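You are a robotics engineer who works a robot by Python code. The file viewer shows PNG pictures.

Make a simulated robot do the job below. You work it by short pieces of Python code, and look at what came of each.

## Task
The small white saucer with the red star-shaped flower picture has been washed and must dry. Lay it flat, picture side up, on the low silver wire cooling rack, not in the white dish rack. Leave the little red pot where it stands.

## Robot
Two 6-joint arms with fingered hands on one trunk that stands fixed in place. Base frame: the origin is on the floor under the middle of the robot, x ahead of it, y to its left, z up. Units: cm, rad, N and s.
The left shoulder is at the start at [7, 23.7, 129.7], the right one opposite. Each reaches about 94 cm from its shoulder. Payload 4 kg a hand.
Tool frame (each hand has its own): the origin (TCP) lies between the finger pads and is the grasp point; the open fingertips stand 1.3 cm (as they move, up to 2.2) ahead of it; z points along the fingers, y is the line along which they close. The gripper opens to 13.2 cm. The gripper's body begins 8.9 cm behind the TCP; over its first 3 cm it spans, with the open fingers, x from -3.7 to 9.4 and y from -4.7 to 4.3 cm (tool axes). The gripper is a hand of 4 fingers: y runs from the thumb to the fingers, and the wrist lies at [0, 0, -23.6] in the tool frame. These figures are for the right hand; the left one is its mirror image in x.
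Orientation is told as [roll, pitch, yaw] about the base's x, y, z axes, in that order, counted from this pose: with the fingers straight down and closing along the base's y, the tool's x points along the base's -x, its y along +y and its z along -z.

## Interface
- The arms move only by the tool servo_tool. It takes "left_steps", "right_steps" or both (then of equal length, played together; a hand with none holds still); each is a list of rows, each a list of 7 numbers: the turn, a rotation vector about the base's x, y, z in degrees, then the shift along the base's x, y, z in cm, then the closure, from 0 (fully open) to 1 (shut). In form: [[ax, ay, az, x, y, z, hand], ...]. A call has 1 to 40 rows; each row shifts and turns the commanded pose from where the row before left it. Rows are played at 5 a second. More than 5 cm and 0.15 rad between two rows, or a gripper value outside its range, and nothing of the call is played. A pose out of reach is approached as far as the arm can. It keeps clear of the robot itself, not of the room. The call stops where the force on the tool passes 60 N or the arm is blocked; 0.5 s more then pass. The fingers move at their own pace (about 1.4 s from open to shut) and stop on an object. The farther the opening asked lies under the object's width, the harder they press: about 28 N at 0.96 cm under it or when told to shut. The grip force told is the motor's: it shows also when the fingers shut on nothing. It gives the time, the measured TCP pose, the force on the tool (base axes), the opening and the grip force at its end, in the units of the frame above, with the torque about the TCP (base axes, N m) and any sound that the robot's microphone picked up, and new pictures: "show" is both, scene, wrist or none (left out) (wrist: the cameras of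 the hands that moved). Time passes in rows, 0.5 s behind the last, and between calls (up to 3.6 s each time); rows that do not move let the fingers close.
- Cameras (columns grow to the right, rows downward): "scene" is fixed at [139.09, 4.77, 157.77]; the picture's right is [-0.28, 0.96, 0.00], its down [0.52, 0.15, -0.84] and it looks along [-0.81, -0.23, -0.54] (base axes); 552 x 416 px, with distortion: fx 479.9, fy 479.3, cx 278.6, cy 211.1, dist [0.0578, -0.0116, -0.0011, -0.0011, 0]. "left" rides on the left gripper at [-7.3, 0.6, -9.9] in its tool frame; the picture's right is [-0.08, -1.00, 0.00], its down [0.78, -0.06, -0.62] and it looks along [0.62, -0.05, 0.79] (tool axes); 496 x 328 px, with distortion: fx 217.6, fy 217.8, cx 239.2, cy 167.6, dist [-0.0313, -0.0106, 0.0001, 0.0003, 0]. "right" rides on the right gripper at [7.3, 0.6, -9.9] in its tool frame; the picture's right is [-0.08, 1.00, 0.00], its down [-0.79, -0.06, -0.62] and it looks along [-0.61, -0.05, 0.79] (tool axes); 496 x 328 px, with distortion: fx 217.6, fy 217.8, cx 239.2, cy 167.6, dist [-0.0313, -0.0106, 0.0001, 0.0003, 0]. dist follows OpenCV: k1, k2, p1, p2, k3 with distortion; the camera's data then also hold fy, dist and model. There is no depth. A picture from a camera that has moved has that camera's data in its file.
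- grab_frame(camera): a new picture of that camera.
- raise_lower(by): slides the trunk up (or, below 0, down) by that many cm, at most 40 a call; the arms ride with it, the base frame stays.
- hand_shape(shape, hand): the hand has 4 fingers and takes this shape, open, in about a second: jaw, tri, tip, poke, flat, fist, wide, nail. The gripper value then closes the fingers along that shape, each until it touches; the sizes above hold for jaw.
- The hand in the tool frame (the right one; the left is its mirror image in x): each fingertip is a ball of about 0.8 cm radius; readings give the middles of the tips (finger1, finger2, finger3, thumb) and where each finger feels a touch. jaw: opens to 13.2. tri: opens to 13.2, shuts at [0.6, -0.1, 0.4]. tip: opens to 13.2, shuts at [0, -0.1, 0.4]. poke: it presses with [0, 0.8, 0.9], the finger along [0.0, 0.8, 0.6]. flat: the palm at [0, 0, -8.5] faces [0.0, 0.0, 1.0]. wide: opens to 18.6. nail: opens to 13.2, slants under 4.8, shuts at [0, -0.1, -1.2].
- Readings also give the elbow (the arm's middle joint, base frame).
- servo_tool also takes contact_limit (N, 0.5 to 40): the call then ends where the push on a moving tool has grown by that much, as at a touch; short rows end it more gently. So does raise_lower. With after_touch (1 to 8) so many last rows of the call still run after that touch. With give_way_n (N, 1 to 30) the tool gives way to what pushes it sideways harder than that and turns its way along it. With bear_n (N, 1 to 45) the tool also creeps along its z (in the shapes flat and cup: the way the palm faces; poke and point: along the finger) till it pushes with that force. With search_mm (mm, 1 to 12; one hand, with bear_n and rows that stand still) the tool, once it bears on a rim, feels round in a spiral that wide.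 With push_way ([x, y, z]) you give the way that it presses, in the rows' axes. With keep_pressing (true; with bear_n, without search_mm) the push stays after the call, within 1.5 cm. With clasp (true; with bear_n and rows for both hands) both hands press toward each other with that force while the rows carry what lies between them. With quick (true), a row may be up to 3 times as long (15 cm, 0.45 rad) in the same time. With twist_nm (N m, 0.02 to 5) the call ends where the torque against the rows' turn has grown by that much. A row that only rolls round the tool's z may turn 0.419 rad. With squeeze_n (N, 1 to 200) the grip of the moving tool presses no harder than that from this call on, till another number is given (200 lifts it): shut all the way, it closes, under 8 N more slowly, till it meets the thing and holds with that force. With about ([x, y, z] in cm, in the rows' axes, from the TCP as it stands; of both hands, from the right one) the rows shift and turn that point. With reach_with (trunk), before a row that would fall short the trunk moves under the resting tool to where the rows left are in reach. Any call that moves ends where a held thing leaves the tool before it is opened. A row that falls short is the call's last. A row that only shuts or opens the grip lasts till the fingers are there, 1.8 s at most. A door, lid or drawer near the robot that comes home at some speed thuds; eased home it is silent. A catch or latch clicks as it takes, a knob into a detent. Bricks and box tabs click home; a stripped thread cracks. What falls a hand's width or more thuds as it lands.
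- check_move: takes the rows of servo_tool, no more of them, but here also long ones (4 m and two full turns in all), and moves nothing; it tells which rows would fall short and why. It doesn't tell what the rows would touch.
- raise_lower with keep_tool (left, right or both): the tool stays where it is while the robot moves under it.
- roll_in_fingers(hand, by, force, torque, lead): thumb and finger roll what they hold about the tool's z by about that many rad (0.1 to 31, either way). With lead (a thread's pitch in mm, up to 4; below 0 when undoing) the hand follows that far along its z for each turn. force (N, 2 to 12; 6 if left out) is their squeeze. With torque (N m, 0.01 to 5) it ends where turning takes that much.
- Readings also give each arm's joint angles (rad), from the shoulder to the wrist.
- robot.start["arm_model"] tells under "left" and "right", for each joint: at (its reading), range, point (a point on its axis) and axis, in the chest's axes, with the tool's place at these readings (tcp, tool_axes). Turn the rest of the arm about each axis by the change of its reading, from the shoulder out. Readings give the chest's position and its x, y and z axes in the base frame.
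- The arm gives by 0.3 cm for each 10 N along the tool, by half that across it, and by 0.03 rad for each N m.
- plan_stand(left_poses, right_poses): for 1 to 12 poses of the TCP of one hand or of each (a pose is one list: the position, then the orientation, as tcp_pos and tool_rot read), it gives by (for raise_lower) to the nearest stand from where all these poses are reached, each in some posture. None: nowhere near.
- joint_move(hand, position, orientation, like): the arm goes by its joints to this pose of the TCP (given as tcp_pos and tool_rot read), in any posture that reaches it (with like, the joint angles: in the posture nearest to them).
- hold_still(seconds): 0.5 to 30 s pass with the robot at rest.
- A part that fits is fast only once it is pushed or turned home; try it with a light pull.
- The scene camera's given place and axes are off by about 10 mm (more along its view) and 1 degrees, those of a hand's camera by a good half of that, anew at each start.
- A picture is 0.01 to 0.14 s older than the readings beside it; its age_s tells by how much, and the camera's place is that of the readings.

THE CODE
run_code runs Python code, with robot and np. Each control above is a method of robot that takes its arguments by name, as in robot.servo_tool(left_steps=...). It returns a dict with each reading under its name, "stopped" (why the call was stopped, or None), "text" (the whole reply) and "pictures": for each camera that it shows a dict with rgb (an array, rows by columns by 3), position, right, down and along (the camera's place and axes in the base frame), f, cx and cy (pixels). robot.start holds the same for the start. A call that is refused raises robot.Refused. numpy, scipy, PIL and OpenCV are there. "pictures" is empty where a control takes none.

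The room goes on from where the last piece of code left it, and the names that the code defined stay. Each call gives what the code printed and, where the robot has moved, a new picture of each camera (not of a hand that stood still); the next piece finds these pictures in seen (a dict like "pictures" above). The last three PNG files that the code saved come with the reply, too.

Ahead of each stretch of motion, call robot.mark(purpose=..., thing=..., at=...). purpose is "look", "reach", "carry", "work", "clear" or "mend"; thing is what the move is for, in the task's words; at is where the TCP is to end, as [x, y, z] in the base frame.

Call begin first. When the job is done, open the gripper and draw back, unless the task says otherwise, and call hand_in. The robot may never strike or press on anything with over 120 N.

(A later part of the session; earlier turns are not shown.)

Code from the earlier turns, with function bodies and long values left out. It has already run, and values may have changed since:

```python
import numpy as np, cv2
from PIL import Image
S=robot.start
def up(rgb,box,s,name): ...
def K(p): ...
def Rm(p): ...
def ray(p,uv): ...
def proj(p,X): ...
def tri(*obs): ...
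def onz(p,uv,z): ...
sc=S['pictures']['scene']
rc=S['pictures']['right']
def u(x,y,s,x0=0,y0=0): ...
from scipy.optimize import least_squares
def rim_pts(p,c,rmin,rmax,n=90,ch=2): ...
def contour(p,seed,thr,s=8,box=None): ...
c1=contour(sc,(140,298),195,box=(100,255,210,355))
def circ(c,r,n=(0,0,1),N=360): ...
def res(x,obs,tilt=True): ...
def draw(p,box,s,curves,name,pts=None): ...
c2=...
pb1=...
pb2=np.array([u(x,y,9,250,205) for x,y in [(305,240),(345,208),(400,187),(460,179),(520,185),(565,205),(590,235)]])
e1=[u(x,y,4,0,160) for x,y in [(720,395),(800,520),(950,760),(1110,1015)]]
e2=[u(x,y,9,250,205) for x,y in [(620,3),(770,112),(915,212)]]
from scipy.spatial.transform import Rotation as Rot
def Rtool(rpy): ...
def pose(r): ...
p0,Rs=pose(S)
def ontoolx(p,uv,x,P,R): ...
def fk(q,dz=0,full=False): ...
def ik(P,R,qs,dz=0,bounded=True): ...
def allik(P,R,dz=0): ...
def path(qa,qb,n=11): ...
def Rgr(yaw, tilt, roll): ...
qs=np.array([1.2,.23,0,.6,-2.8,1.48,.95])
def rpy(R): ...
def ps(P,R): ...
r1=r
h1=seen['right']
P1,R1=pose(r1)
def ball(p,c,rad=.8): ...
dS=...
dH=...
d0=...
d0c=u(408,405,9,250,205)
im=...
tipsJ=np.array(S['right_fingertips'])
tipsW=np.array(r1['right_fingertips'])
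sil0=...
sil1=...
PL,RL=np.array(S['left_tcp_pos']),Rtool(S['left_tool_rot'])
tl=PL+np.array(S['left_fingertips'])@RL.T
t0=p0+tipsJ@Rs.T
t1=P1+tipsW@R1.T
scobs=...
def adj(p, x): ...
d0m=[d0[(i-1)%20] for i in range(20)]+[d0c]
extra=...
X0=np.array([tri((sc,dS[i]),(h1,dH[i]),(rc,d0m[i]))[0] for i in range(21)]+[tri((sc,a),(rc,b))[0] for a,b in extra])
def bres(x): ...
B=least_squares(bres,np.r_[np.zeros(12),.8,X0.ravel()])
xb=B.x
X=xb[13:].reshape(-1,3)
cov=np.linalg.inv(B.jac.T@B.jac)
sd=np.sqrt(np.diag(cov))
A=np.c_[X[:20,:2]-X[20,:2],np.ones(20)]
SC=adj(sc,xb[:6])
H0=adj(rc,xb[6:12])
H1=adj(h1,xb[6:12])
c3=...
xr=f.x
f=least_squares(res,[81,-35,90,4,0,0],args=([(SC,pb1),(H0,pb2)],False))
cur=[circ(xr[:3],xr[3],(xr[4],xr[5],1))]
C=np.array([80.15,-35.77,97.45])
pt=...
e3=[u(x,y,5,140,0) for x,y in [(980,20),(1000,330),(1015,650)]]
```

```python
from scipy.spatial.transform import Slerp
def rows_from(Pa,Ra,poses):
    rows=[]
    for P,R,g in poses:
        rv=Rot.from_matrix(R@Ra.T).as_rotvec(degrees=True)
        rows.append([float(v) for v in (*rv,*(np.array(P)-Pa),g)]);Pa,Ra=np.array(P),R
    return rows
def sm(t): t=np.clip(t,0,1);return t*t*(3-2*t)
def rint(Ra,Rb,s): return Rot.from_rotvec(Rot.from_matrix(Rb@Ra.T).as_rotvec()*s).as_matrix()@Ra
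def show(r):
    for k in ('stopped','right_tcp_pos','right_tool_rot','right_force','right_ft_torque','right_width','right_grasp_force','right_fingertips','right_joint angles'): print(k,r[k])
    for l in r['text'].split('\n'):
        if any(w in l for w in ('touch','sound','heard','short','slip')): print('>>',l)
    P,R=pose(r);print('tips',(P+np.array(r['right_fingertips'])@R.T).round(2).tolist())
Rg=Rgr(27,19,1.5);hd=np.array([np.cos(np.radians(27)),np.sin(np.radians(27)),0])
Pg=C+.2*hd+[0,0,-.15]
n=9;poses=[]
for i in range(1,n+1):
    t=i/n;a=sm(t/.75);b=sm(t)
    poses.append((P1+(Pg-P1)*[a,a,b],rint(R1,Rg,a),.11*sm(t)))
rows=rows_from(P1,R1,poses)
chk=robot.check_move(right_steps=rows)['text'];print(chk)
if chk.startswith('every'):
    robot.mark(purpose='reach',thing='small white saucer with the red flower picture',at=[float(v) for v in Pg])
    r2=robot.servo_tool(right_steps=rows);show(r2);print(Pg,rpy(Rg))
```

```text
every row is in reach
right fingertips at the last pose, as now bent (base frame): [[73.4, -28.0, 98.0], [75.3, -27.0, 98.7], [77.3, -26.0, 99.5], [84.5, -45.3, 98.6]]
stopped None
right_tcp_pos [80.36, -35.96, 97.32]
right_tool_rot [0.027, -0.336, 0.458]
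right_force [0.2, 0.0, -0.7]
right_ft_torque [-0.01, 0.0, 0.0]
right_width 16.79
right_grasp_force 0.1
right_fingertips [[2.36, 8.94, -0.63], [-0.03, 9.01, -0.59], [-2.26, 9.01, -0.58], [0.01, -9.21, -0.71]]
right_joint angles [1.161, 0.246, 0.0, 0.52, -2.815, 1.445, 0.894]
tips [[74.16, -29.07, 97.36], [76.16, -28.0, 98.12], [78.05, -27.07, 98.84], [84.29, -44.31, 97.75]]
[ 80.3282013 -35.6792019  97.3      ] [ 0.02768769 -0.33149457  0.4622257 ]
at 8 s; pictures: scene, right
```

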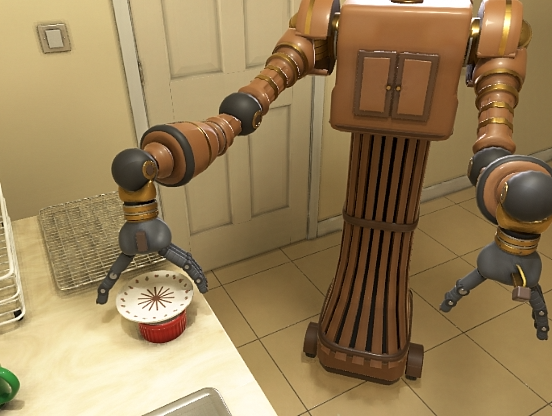

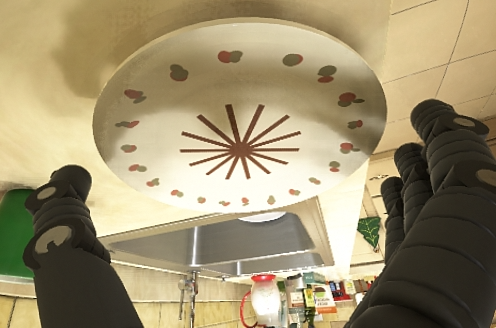

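```python
h2=seen['right'];s2=seen['scene'];H2=adj(h2,xb[6:12]);S2=adj(s2,xb[:6])
P2,R2=pose(r2);t2=P2+np.array(r2['right_fingertips'])@R2.T
draw(H2,(0,0,496,280),2.8,[circ(C,7.07)]+[ball(H2,t) for t in t2],'a.png')
draw(S2,(80,215,225,350),7,[circ(C,7.07)]+[ball(S2,t) for t in t2],'b.png')
print(proj(H2,X[:21]).round(1).tolist())
```

```text
[[229.5, 60.4], [292.9, 64.0], [328.4, 78.0], [348.6, 104.0], [356.3, 128.2], [348.2, 150.9], [335.1, 169.6], [315.1, 183.8], [294.5, 195.0], [271.2, 203.0], [245.1, 204.0], [223.8, 206.3], [200.9, 203.1], [175.9, 196.4], [151.7, 186.1], [135.8, 171.6], [126.5, 151.9], [125.5, 128.0], [132.8, 99.6], [177.3, 77.2], [240.0, 152.8]]
at 8 s; pictures: a.png, b.png
```

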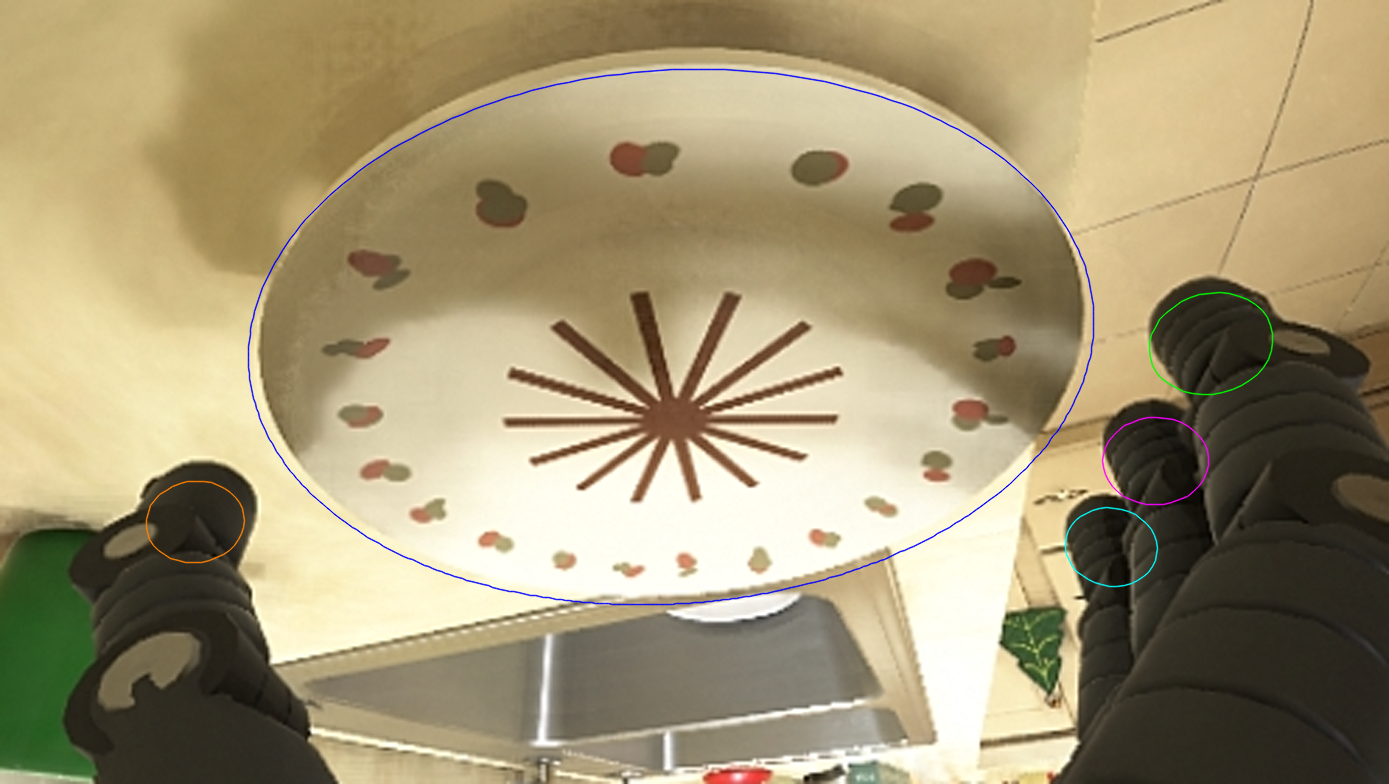

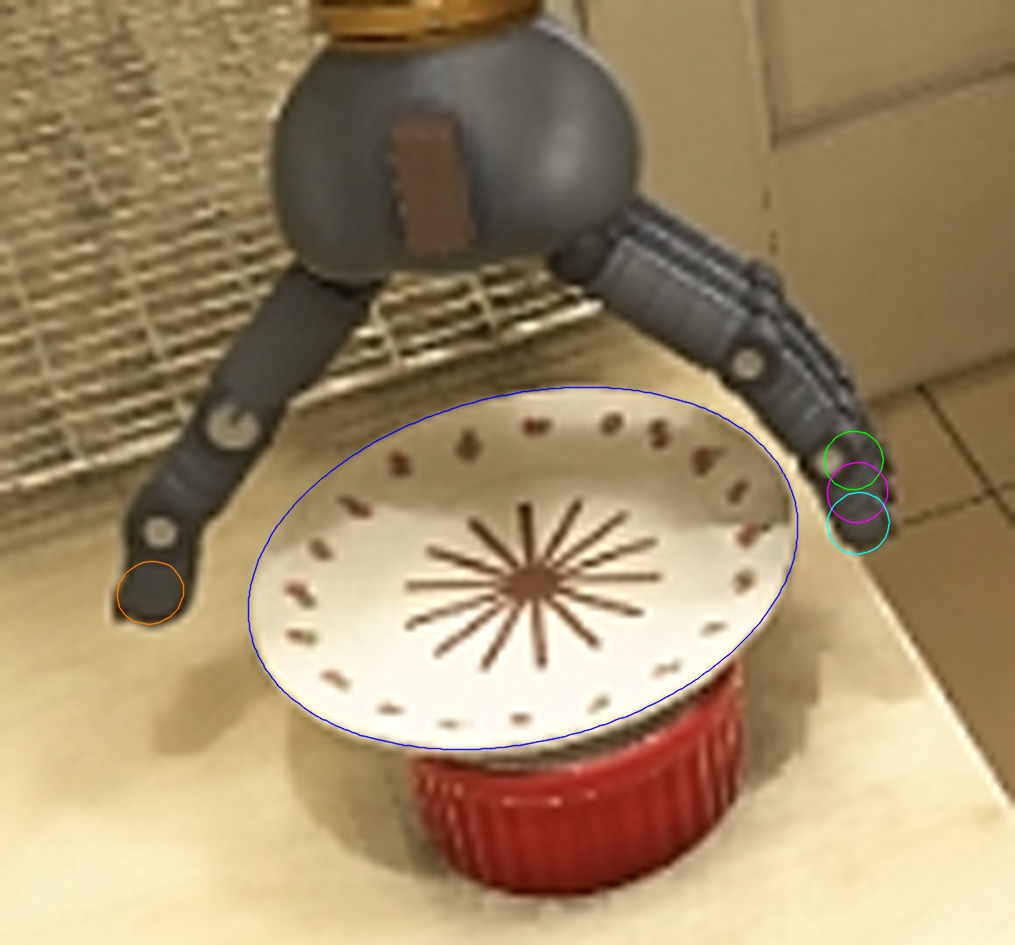

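```python
for nm,h,P,R in (('0',rc,p0,Rs),('1',h1,P1,R1),('2',h2,P2,R2),('2b',r2['pictures'].get('right',h2),P2,R2)):
    print(nm,(R.T@(h['position']-P)).round(2),(R.T@h['along']).round(4),(R.T@h['right']).round(4))
g=robot.grab_frame(camera='right');print([k for k in g]);print(g.get('text'))
d2=[u(x,y,2.8) for x,y in [(645,158),(819,167),(914,207),(975,277),(994,348),(971,413),(936,465),(881,506),(825,538),(759,561),(686,564),(628,570),(564,560),(495,541),(429,511),(385,470),(360,415),(357,348),(378,267),(501,204),(673,417)]]
def rr(x): return (proj(H2,X[:21]+x)-d2).ravel()
f=least_squares(rr,np.zeros(3));print('shift',f.x.round(2),np.abs(f.fun).mean())
print('tool frame centre',(R2.T@(C+f.x-P2)).round(2))
print('thumb j3',ontoolx(H2,u(131,541,2.8),1.0,P2,R2),'f j3',ontoolx(H2,u(1300,341,2.8),3.2,P2,R2))
print('thumb j3',ontoolx(S2,u(158,531,7,80,215),-1.0,P2,R2),'f j3',ontoolx(S2,u(832,463,7,80,215),-3.2,P2,R2))
```

```text
0 [ 7.31  0.62 -9.96] [-0.6157 -0.0457  0.7866] [-7.450e-02  9.972e-01 -4.000e-04]
1 [ 7.32  0.62 -9.96] [-0.6157 -0.048   0.7866] [-7.770e-02  9.969e-01 -1.000e-04]
2 [ 7.46  0.64 -9.72] [-0.6134 -0.0481  0.7885] [-7.720e-02  9.971e-01  7.000e-04]
2b [ 7.46  0.64 -9.72] [-0.6134 -0.0481  0.7885] [-7.720e-02  9.971e-01  7.000e-04]
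['stopped', 'text', 'taken', 'pictures']
taken
shift [-0.01  0.02 -0.26] 0.22612949005614305
tool frame centre [0.14 0.28 0.1 ]
thumb j3 [ 1.   -8.8  -2.29] f j3 [ 3.2   8.8  -2.16]
thumb j3 [-1.   -8.51 -2.71] f j3 [-3.2   8.59 -2.69]
at 8 s; pictures: none, as the robot has not moved
```

```python
d=0.3*R2[:,1]*[1,1,0]+[0,0,-0.3]+0.05*hd
robot.mark(purpose='reach',thing='small white saucer with the red flower picture',at=[float(v) for v in P2+d])
rows=[[0,0,0,*map(float,d*.6),.15],[0,0,0,*map(float,d*.4),.19],[0,0,0,0,0,0,.33],[0,0,0,0,0,0,.33],[0,0,0,0,0,0,.33]]
r3=robot.servo_tool(right_steps=rows,squeeze_n=10);show(r3);print(r3['text'])
```

```text
stopped None
right_tcp_pos [80.14, -35.69, 97.1]
right_tool_rot [0.028, -0.335, 0.459]
right_force [-0.1, 0.3, 2.4]
right_ft_torque [0.04, 0.05, 0.0]
right_width 13.62
right_grasp_force 10.2
right_fingertips [[2.27, 7.81, 0.44], [-0.05, 7.88, 0.33], [-2.3, 7.44, 0.39], [-0.07, -7.53, 0.3]]
right_joint angles [1.147, 0.243, 0.0, 0.541, -2.815, 1.45, 0.901]
>> right_touch: [[2.06, 6.9, -0.88], [-0.02, 7.23, -0.17], [-2.14, 6.76, 0.49], [0.12, -6.7, -0.56]]
tips [[74.82, -29.6, 96.14], [76.72, -28.58, 97.01], [78.84, -28.02, 97.68], [83.68, -42.33, 96.64]]
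t: 10.5
left_tcp_pos: [69.96, 23.58, 98.62]
left_tool_rot: [-0.001, 0.0, -0.001]
left_force: [0.0, -0.1, 0.2]
left_mean force: [0.06, -0.35, -0.04]
left_ft_torque: [0.03, -0.02, -0.01]
left_width: 13.18
left_grasp_force: 0.1
left_shape: jaw
left_fingertips: [[-2.24, 7.38, 0.47], [-0.03, 7.33, 0.51], [2.35, 7.42, 0.48], [0.02, -7.59, 0.46]]
left_joint angles: [0.932, 0.0, 0.0, 1.075, 0.0, -2.007, 1.571]
left_elbow: [37.84, 23.56, 110.86]
right_tcp_pos: [80.14, -35.69, 97.1]
right_tool_rot: [0.028, -0.335, 0.459]
right_force: [-0.1, 0.3, 2.4]
right_mean force: [-0.18, -0.52, 0.81]
right_ft_torque: [0.04, 0.05, 0.0]
right_width: 13.62
right_grasp_force: 10.2
right_shape: wide
right_fingertips: [[2.27, 7.81, 0.44], [-0.05, 7.88, 0.33], [-2.3, 7.44, 0.39], [-0.07, -7.53, 0.3]]
right_touch: [[2.06, 6.9, -0.88], [-0.02, 7.23, -0.17], [-2.14, 6.76, 0.49], [0.12, -6.7, -0.56]]
right_joint angles: [1.147, 0.243, 0.0, 0.541, -2.815, 1.45, 0.901]
right_elbow: [39.98, -31.92, 118.0]
right joints allow a turn about the tool's z of: [2.094, -3.84]
trunk travel left (down, up): [-77.9, 16.1]
chest position: [0.03, 0.04, 129.55]
chest axes: [[1.0, 0.0001, -0.0001], [-0.0001, 1.0, 0.0], [0.0001, 0.0, 1.0]]
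at 11 s; pictures: scene, right
```

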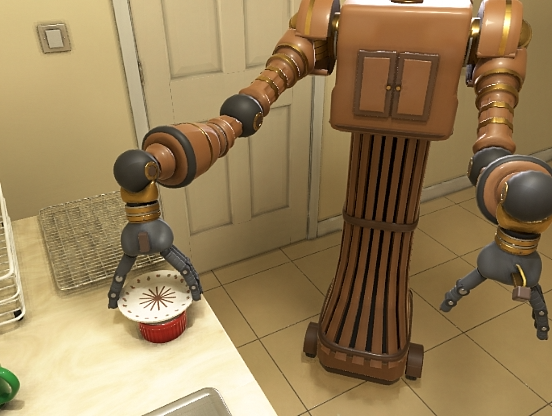

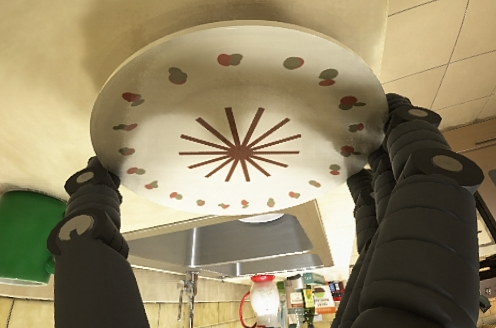

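```python
P3,R3=pose(r3)
rackC=X[21:25].mean(0);print(rackC.round(2))
Rp=Rot.from_rotvec(np.radians(1.3)*hd+np.radians(2.3)*np.cross([0,0,1],hd)).as_matrix()@R3
Ph=np.array([rackC[0],rackC[1],96.3])
n=22;poses=[]
for i in range(1,n+1):
    t=i/n;a=sm((t-.14)/.80)
    z=P3[2]+4.5*sm(t/.3)+(Ph[2]-P3[2]-4.5)*sm((t-.55)/.45)
    poses.append((np.r_[(P3+(Ph-P3)*a)[:2],z],rint(R3,Rp,sm((t-.5)/.5)),.33))
rows=rows_from(P3,R3,poses)
print(np.array([p[0] for p in poses]).round(1).tolist())
chk=robot.check_move(right_steps=rows)['text'];print(chk)
if chk.startswith('every'):
    robot.mark(purpose='carry',thing='small white saucer with the red flower picture',at=[float(Ph[0]),float(Ph[1]),94.2])
    r4=robot.servo_tool(right_steps=rows);show(r4)
```

```text
[ 58.68 -61.64  92.94]
[[80.1, -35.7, 97.4], [80.1, -35.7, 98.1], [80.1, -35.7, 99.0], [80.0, -35.9, 100.1], [79.4, -36.5, 100.9], [78.6, -37.6, 101.5], [77.4, -39.0, 101.6], [76.0, -40.6, 101.6], [74.5, -42.5, 101.6], [72.8, -44.6, 101.6], [71.0, -46.7, 101.6], [69.2, -48.9, 101.6], [67.4, -51.1, 101.5], [65.6, -53.3, 101.1], [63.9, -55.3, 100.5], [62.4, -57.1, 99.8], [61.1, -58.7, 99.0], [60.0, -60.0, 98.2], [59.2, -61.0, 97.5], [58.8, -61.5, 96.9], [58.7, -61.6, 96.5], [58.7, -61.6, 96.3]]
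every row is in reach
right fingertips at the last pose, as now bent (base frame): [[53.4, -55.6, 95.6], [55.3, -54.6, 96.3], [57.4, -53.9, 96.9], [62.2, -68.3, 95.6]]
stopped None
right_tcp_pos [58.65, -61.46, 96.12]
right_tool_rot [0.053, -0.287, 0.458]
right_force [-1.0, 0.7, -1.5]
right_ft_torque [0.01, 0.01, 0.01]
right_width 13.51
right_grasp_force 10.5
right_fingertips [[2.27, 7.57, 0.34], [-0.05, 7.88, 0.33], [-2.25, 7.37, 0.52], [-0.07, -7.53, 0.3]]
right_joint angles [0.607, 0.873, 0.0, 1.08, -2.183, 1.67, 0.768]
>> right_touch: [[2.01, 6.85, -0.78], [0.02, 7.12, -0.09], [-1.99, 6.73, 0.82], [0.06, -6.66, -0.52]]
tips [[53.33, -55.63, 95.54], [55.18, -54.38, 96.22], [57.35, -53.86, 96.63], [62.21, -68.07, 95.47]]
at 16 s; pictures: scene, right
```

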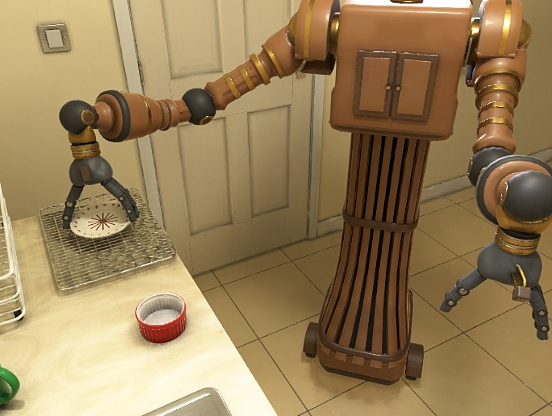

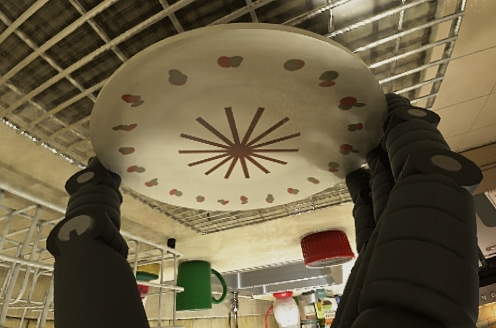

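```python
h4=seen['right'];P4,R4=pose(r4)
def camat(h,P,R):
    q=dict(h);q['position']=P+R@(Rs.T@(rc['position']-p0))
    for k in ('right','down','along'): q[k]=R@(Rs.T@rc[k])
    return adj(q,xb[6:12])
H4=camat(h4,P4,R4);H2b=camat(h2,P2,R2)
print((R4.T@(h4['position']-P4)).round(2))
def track(ha,hb,pts,w=9):
    ga=cv2.cvtColor(ha['rgb'],cv2.COLOR_RGB2GRAY).astype(np.float32);gb=cv2.cvtColor(hb['rgb'],cv2.COLOR_RGB2GRAY).astype(np.float32)
    ga=ga/cv2.GaussianBlur(ga,(0,0),5);gb=gb/cv2.GaussianBlur(gb,(0,0),5)
    A=np.clip(ga*180,0,255).astype(np.uint8);Bb=np.clip(gb*180,0,255).astype(np.uint8)
    q,st,er=cv2.calcOpticalFlowPyrLK(A,Bb,np.array(pts,np.float32)[:,None],None,winSize=(2*w+1,2*w+1),maxLevel=1)
    return q[:,0]
d4=track(h2,h4,d2)
Xl=X[:21]-C
def fitpose(H,uv,c0):
    f=least_squares(lambda x:(proj(H,Rot.from_rotvec(x[3:]).apply(Xl)+x[:3])-uv).ravel(),np.r_[c0,0,0,0],loss='soft_l1',f_scale=.5)
    return f.x[:3],Rot.from_rotvec(f.x[3:]).as_matrix(),np.abs(f.fun).mean()
c4,Rsau,e=fitpose(H4,d4,P4+[0,0,.35]);nrm=Rsau[:,2]
print('saucer',c4.round(2),'normal',nrm.round(3),'tilt',np.degrees(np.arccos(nrm[2])).round(1),e)
print('check at grasp',fitpose(H2b,d2,C)[0].round(2),fitpose(H2b,d2,C)[1][:,2].round(3))
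t4=P4+np.array(r4['right_fingertips'])@R4.T
for s in (0,.25,.5,.75,1):
    ax=np.cross(nrm,[0,0,1]);Rc=Rot.from_rotvec(ax*s).as_matrix()
    base=(circ(c4-1.55*nrm,3.8,nrm)-P4)@Rc.T+P4;tt=(t4-P4)@Rc.T+P4
    print(s,'base low',base[:,2].min().round(2),'base mid',base[:,2].mean().round(2),'tips low',(tt[:,2]-.8).round(2))
draw(H4,(0,0,496,280),2.8,[circ(c4,7.07,nrm)],'a.png',d4)
up(seen['scene']['rgb'],(20,160,210,350),5,'b.png')
```

```text
[  7.28   0.4  -10.11]
saucer [ 58.53 -61.27  96.39] normal [0.085 0.02  0.996] tilt 5.0 0.21876670877231927
check at grasp [ 80.22 -35.72  97.5 ] [-0.003 -0.     1.   ]
0 base low 94.52 base mid 94.85 tips low [94.74 95.42 95.83 94.67]
0.25 base low 94.59 base mid 94.84 tips low [94.65 95.38 95.84 94.71]
0.5 base low 94.67 base mid 94.84 tips low [94.57 95.34 95.85 94.76]
0.75 base low 94.75 base mid 94.84 tips low [94.49 95.3  95.86 94.8 ]
1 base low 94.83 base mid 94.83 tips low [94.4  95.27 95.87 94.84]
at 16 s; pictures: a.png, b.png
```

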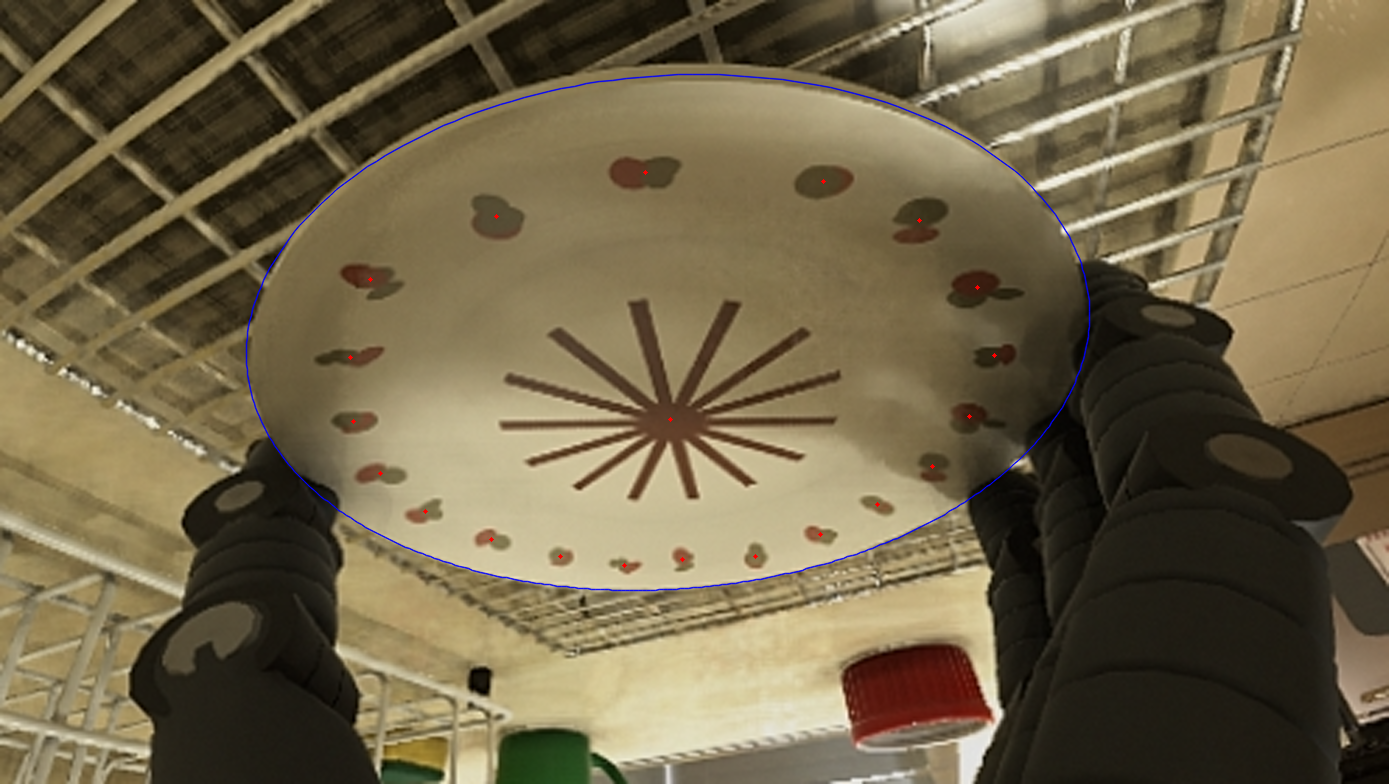

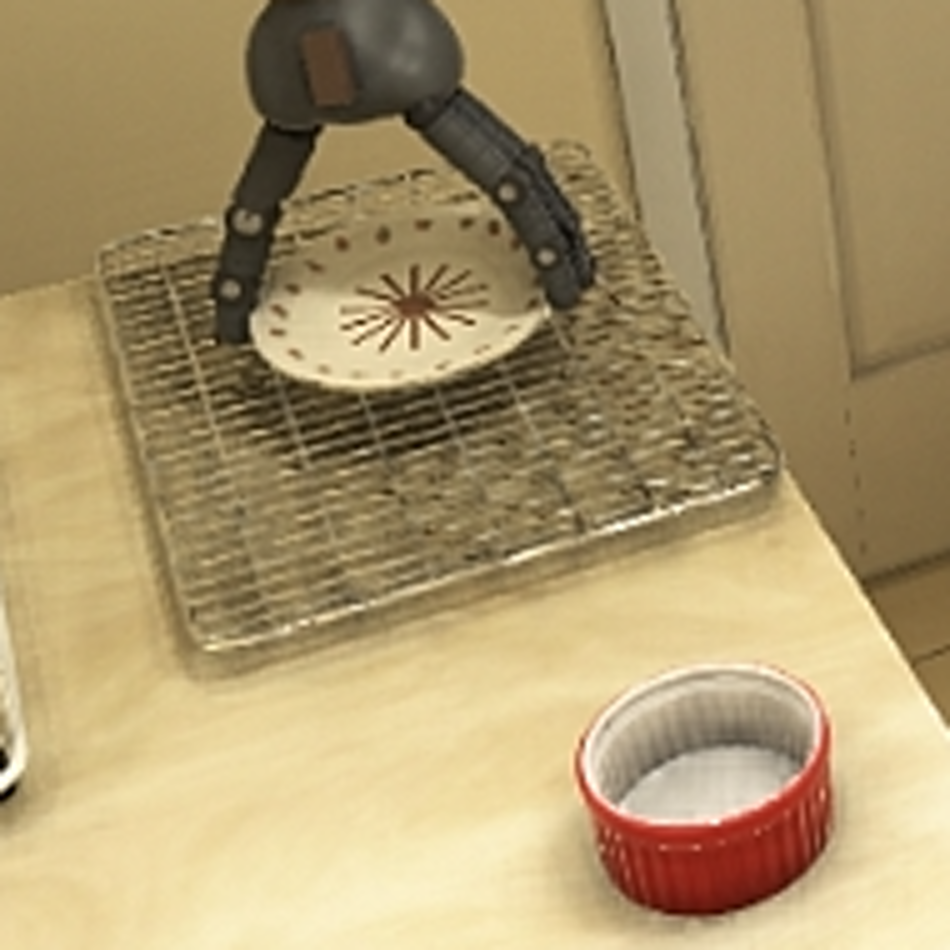

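```python
rv=np.degrees(np.cross(nrm,[0,0,1])*.35)
dz=[.4,.45,.35,.25,.2,.15,.15,.15,.15,.15,.15,.15]
rows=[[*map(float,rv/3 if i<3 else rv*0),0,0,-d,.33] for i,d in enumerate(dz)]
robot.mark(purpose='carry',thing='small white saucer with the red flower picture',at=[float(P4[0]),float(P4[1]),94.4])
r5=robot.servo_tool(right_steps=rows,contact_limit=3);show(r5)
```

```text
stopped stopped in row 6 (right hand): the force on the tool changed by as much as was asked; the commanded pose now lies on the row's line, as far along as the tool got
right_tcp_pos [58.69, -61.58, 94.67]
right_tool_rot [0.047, -0.318, 0.459]
right_force [-0.1, -0.4, -0.7]
right_ft_torque [-0.03, -0.04, -0.01]
right_width 13.45
right_grasp_force 9.4
right_fingertips [[2.27, 7.57, 0.34], [0.0, 7.76, 0.41], [-2.29, 7.31, 0.48], [0.05, -7.73, 0.32]]
right_joint angles [0.565, 0.88, 0.0, 1.082, -2.145, 1.609, 0.759]
>> right_touch: [[2.03, 6.94, -0.49], [-0.01, 7.13, -0.06], [-1.97, 6.66, 0.8], [0.2, -6.94, -0.34]]
tips [[53.4, -55.74, 93.98], [55.26, -54.61, 94.63], [57.43, -54.03, 95.26], [62.25, -68.42, 94.01]]
at 17 s; pictures: scene, right
```

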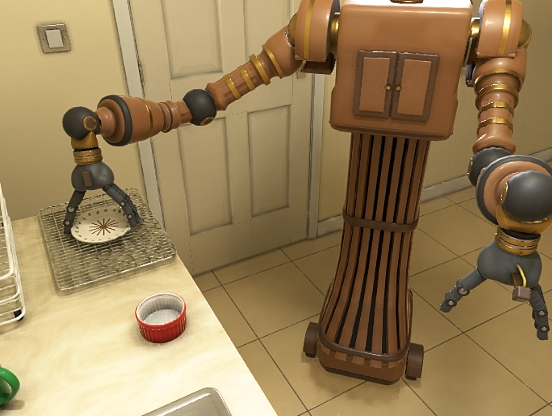

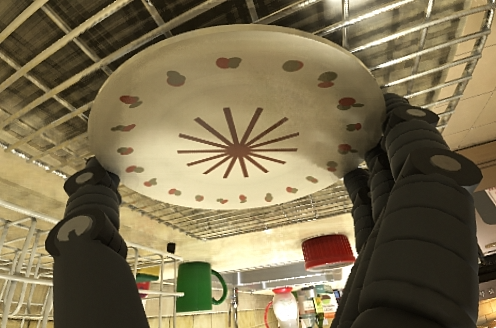

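```python
h5=seen['right'];P5,R5=pose(r5)
d5=track(h4,h5,d4)
c5,Rs5,e=fitpose(camat(h5,P5,R5),d5,P5+[0,0,.3]);n5=Rs5[:,2]
base=circ(c5-1.55*n5,3.8,n5)
print('saucer',c5.round(2),n5.round(3),'base low/mid',base[:,2].min().round(2),base[:,2].mean().round(2),e)
if base[:,2].min()<93.45:
    Pe=P5+[-9,3,15]
    poses=[(P5,R5,g) for g in (.28,.255,.23,.19,.13)]
    n=11
    for i in range(1,n+1):
        t=i/n;a=sm((t-.3)/.7);b=sm(t)
        poses.append((P5+(Pe-P5)*[a,a,b],R5,.08))
    rows=rows_from(P5,R5,poses)
    chk=robot.check_move(right_steps=rows)['text'];print(chk)
    if chk.startswith('every'):
        robot.mark(purpose='clear',thing='small white saucer with the red flower picture',at=[float(v) for v in Pe])
        r6=robot.servo_tool(right_steps=rows);show(r6);print(r6['text'][-400:])
```

```text
saucer [ 58.59 -61.44  94.92] [0.064 0.02  0.998] base low/mid 93.12 93.37 0.2193753454544253
right hand would fall short: row 15, 16 (row 15: the arm can't take that pose from this posture; short by 0.5 cm and 0.0 rad; the last pose is in reach with the trunk moved by -5.0 cm; with reach_with the robot looks for a place from which the rows are in reach)
right fingertips at the last pose, as now bent (base frame): [[44.4, -52.7, 108.9], [46.3, -51.6, 109.6], [48.5, -51.0, 110.2], [53.3, -65.4, 109.1]]
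at 17 s; pictures: scene
```

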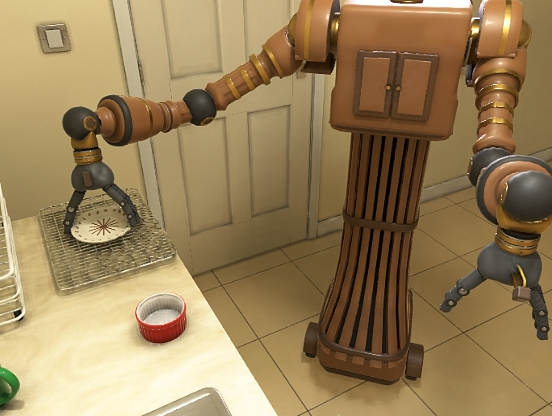

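```python
Re=Rot.from_rotvec(-np.radians(12)*np.cross([0,0,1],hd)).as_matrix()@R5
Pe=P5+[-5,1,16]
poses=[(P5,R5,g) for g in (.28,.255,.23,.19,.13)]
n=11
for i in range(1,n+1):
    t=i/n;a=sm((t-.3)/.7);b=sm(t)
    poses.append((P5+(Pe-P5)*[a,a,b],rint(R5,Re,a),.08))
rows=rows_from(P5,R5,poses)
chk=robot.check_move(right_steps=rows)['text'];print(chk)
if chk.startswith('every'):
    robot.mark(purpose='clear',thing='small white saucer with the red flower picture',at=[float(v) for v in Pe])
    r6=robot.servo_tool(right_steps=rows);show(r6);print(r6['text'][-400:])
```

```text
every row is in reach
right fingertips at the last pose, as now bent (base frame): [[48.6, -54.6, 109.5], [50.3, -53.6, 110.6], [52.3, -53.1, 111.7], [57.4, -67.3, 110.1]]
stopped None
right_tcp_pos [53.83, -60.53, 110.41]
right_tool_rot [0.046, -0.523, 0.455]
right_force [0.6, -0.5, 0.3]
right_ft_torque [-0.01, -0.02, 0.01]
right_width 17.05
right_grasp_force 0.1
right_fingertips [[2.26, 9.26, -0.73], [-0.03, 9.45, -0.78], [-2.33, 9.25, -0.79], [0.01, -9.51, -0.87]]
right_joint angles [0.012, 1.585, 0.0, 1.454, -1.218, 1.178, 0.92]
tips [[47.5, -53.37, 110.28], [49.18, -52.34, 111.48], [51.05, -51.64, 112.63], [57.82, -69.2, 110.78]]
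0.73], [-0.03, 9.45, -0.78], [-2.33, 9.25, -0.79], [0.01, -9.51, -0.87]]
right_joint angles: [0.012, 1.585, 0.0, 1.454, -1.218, 1.178, 0.92]
right_elbow: [10.23, -59.75, 130.57]
right joints allow a turn about the tool's z of: [2.094, -3.84]
trunk travel left (down, up): [-77.8, 16.2]
chest position: [0.0, -0.12, 130.01]
chest axes: [[1.0, 0.0001, -0.0004], [-0.0001, 1.0, 0.0], [0.0004, 0.0, 1.0]]
at 23 s; pictures: scene, right
```

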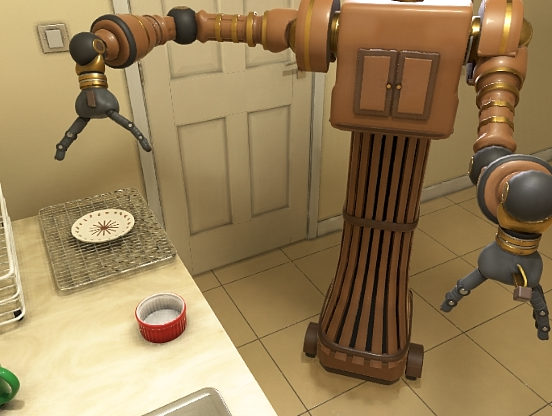

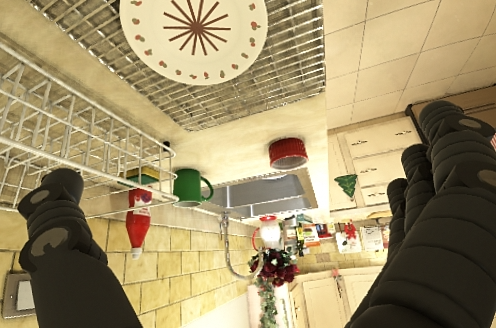

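```python
s6=seen['scene'];S6=adj(s6,xb[:6]);P6,R6=pose(r6);H6=camat(seen['right'],P6,R6)
cur=[circ([58.6,-61.45,94.7],7.07)]
draw(S6,(20,170,210,350),5,cur,'a.png')
draw(H6,(80,0,340,190),4,cur,'b.png')
Image.fromarray(np.hstack([cv2.resize(p['rgb'][170:416,0:230],None,fx=3,fy=3,interpolation=cv2.INTER_CUBIC) for p in (sc,s6)])).save('c.png')
def redlow(p):
    a=p['rgb'][322:350,125:200].astype(int);m=(a[...,0]>90)&(a[...,0]>2.2*a[...,1]);ys,xs_=np.nonzero(m);return xs_.mean().round(1),ys.max(),xs_.min(),xs_.max()
print(redlow(sc),redlow(s6))
```

```text
(np.float64(36.8), np.int64(19), np.int64(15), np.int64(60)) (np.float64(36.7), np.int64(19), np.int64(14), np.int64(59))
at 23 s; pictures: a.png, b.png, c.png
```

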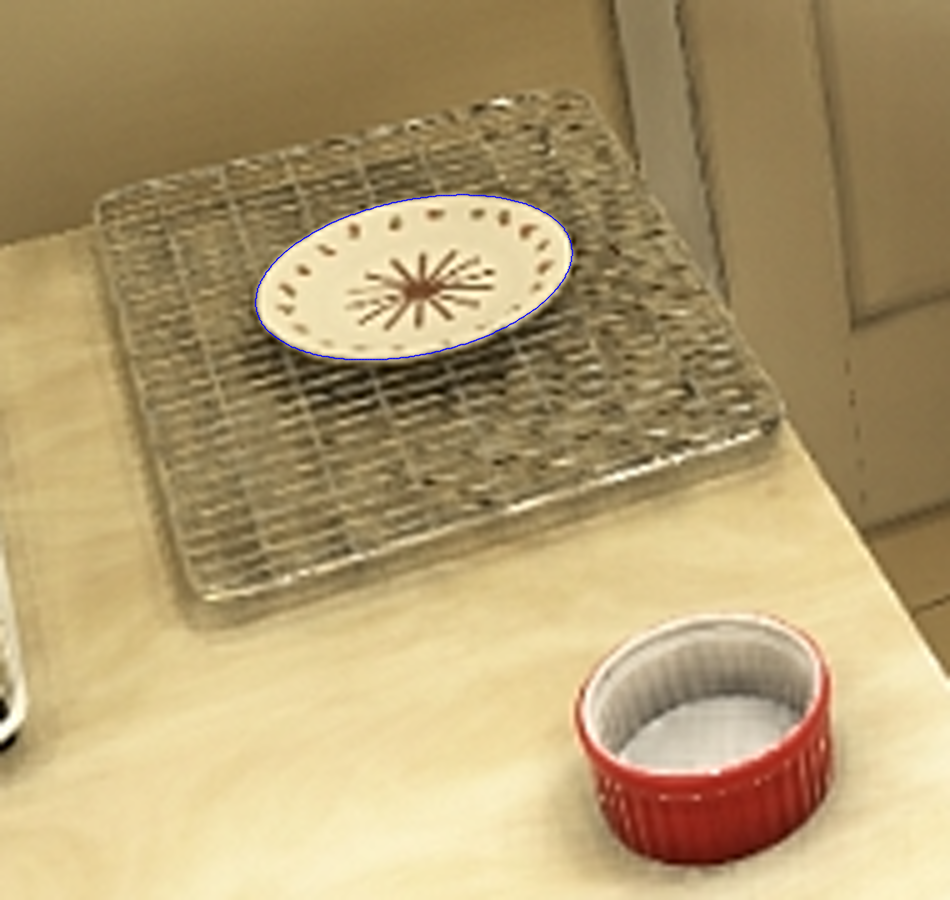

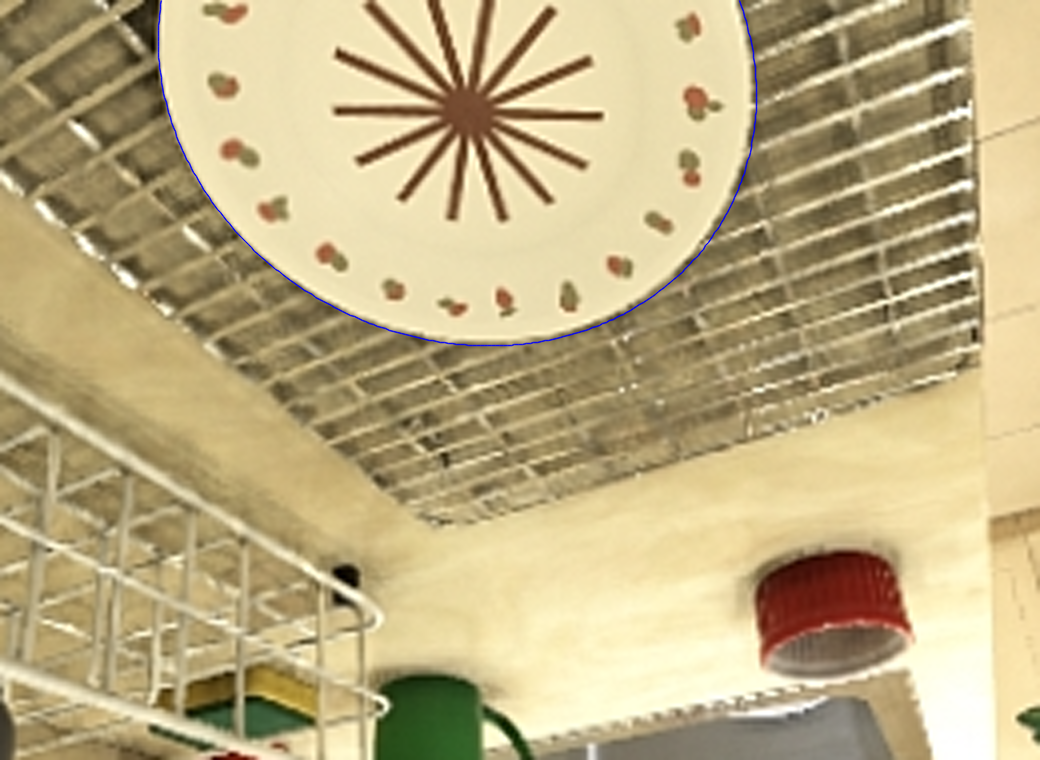

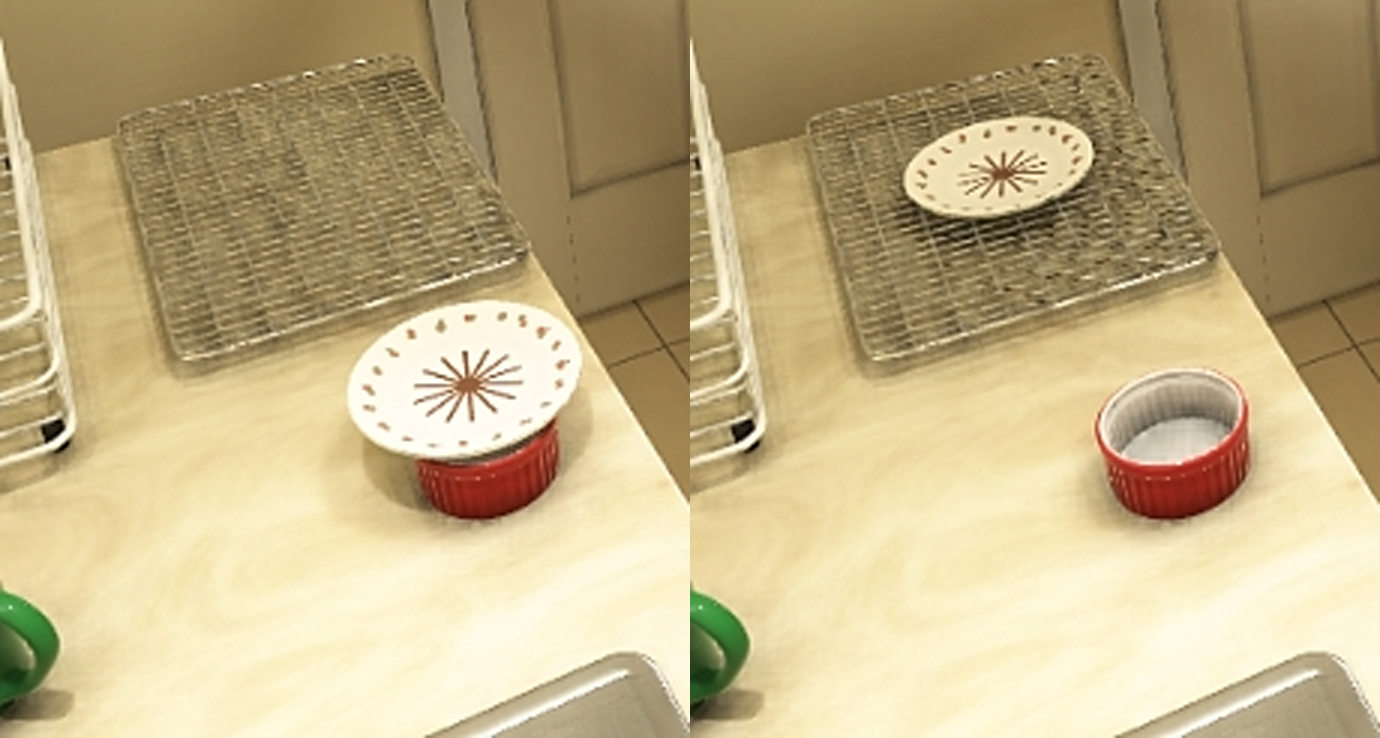

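Request:
hand_in()

```text
Handed in.
```

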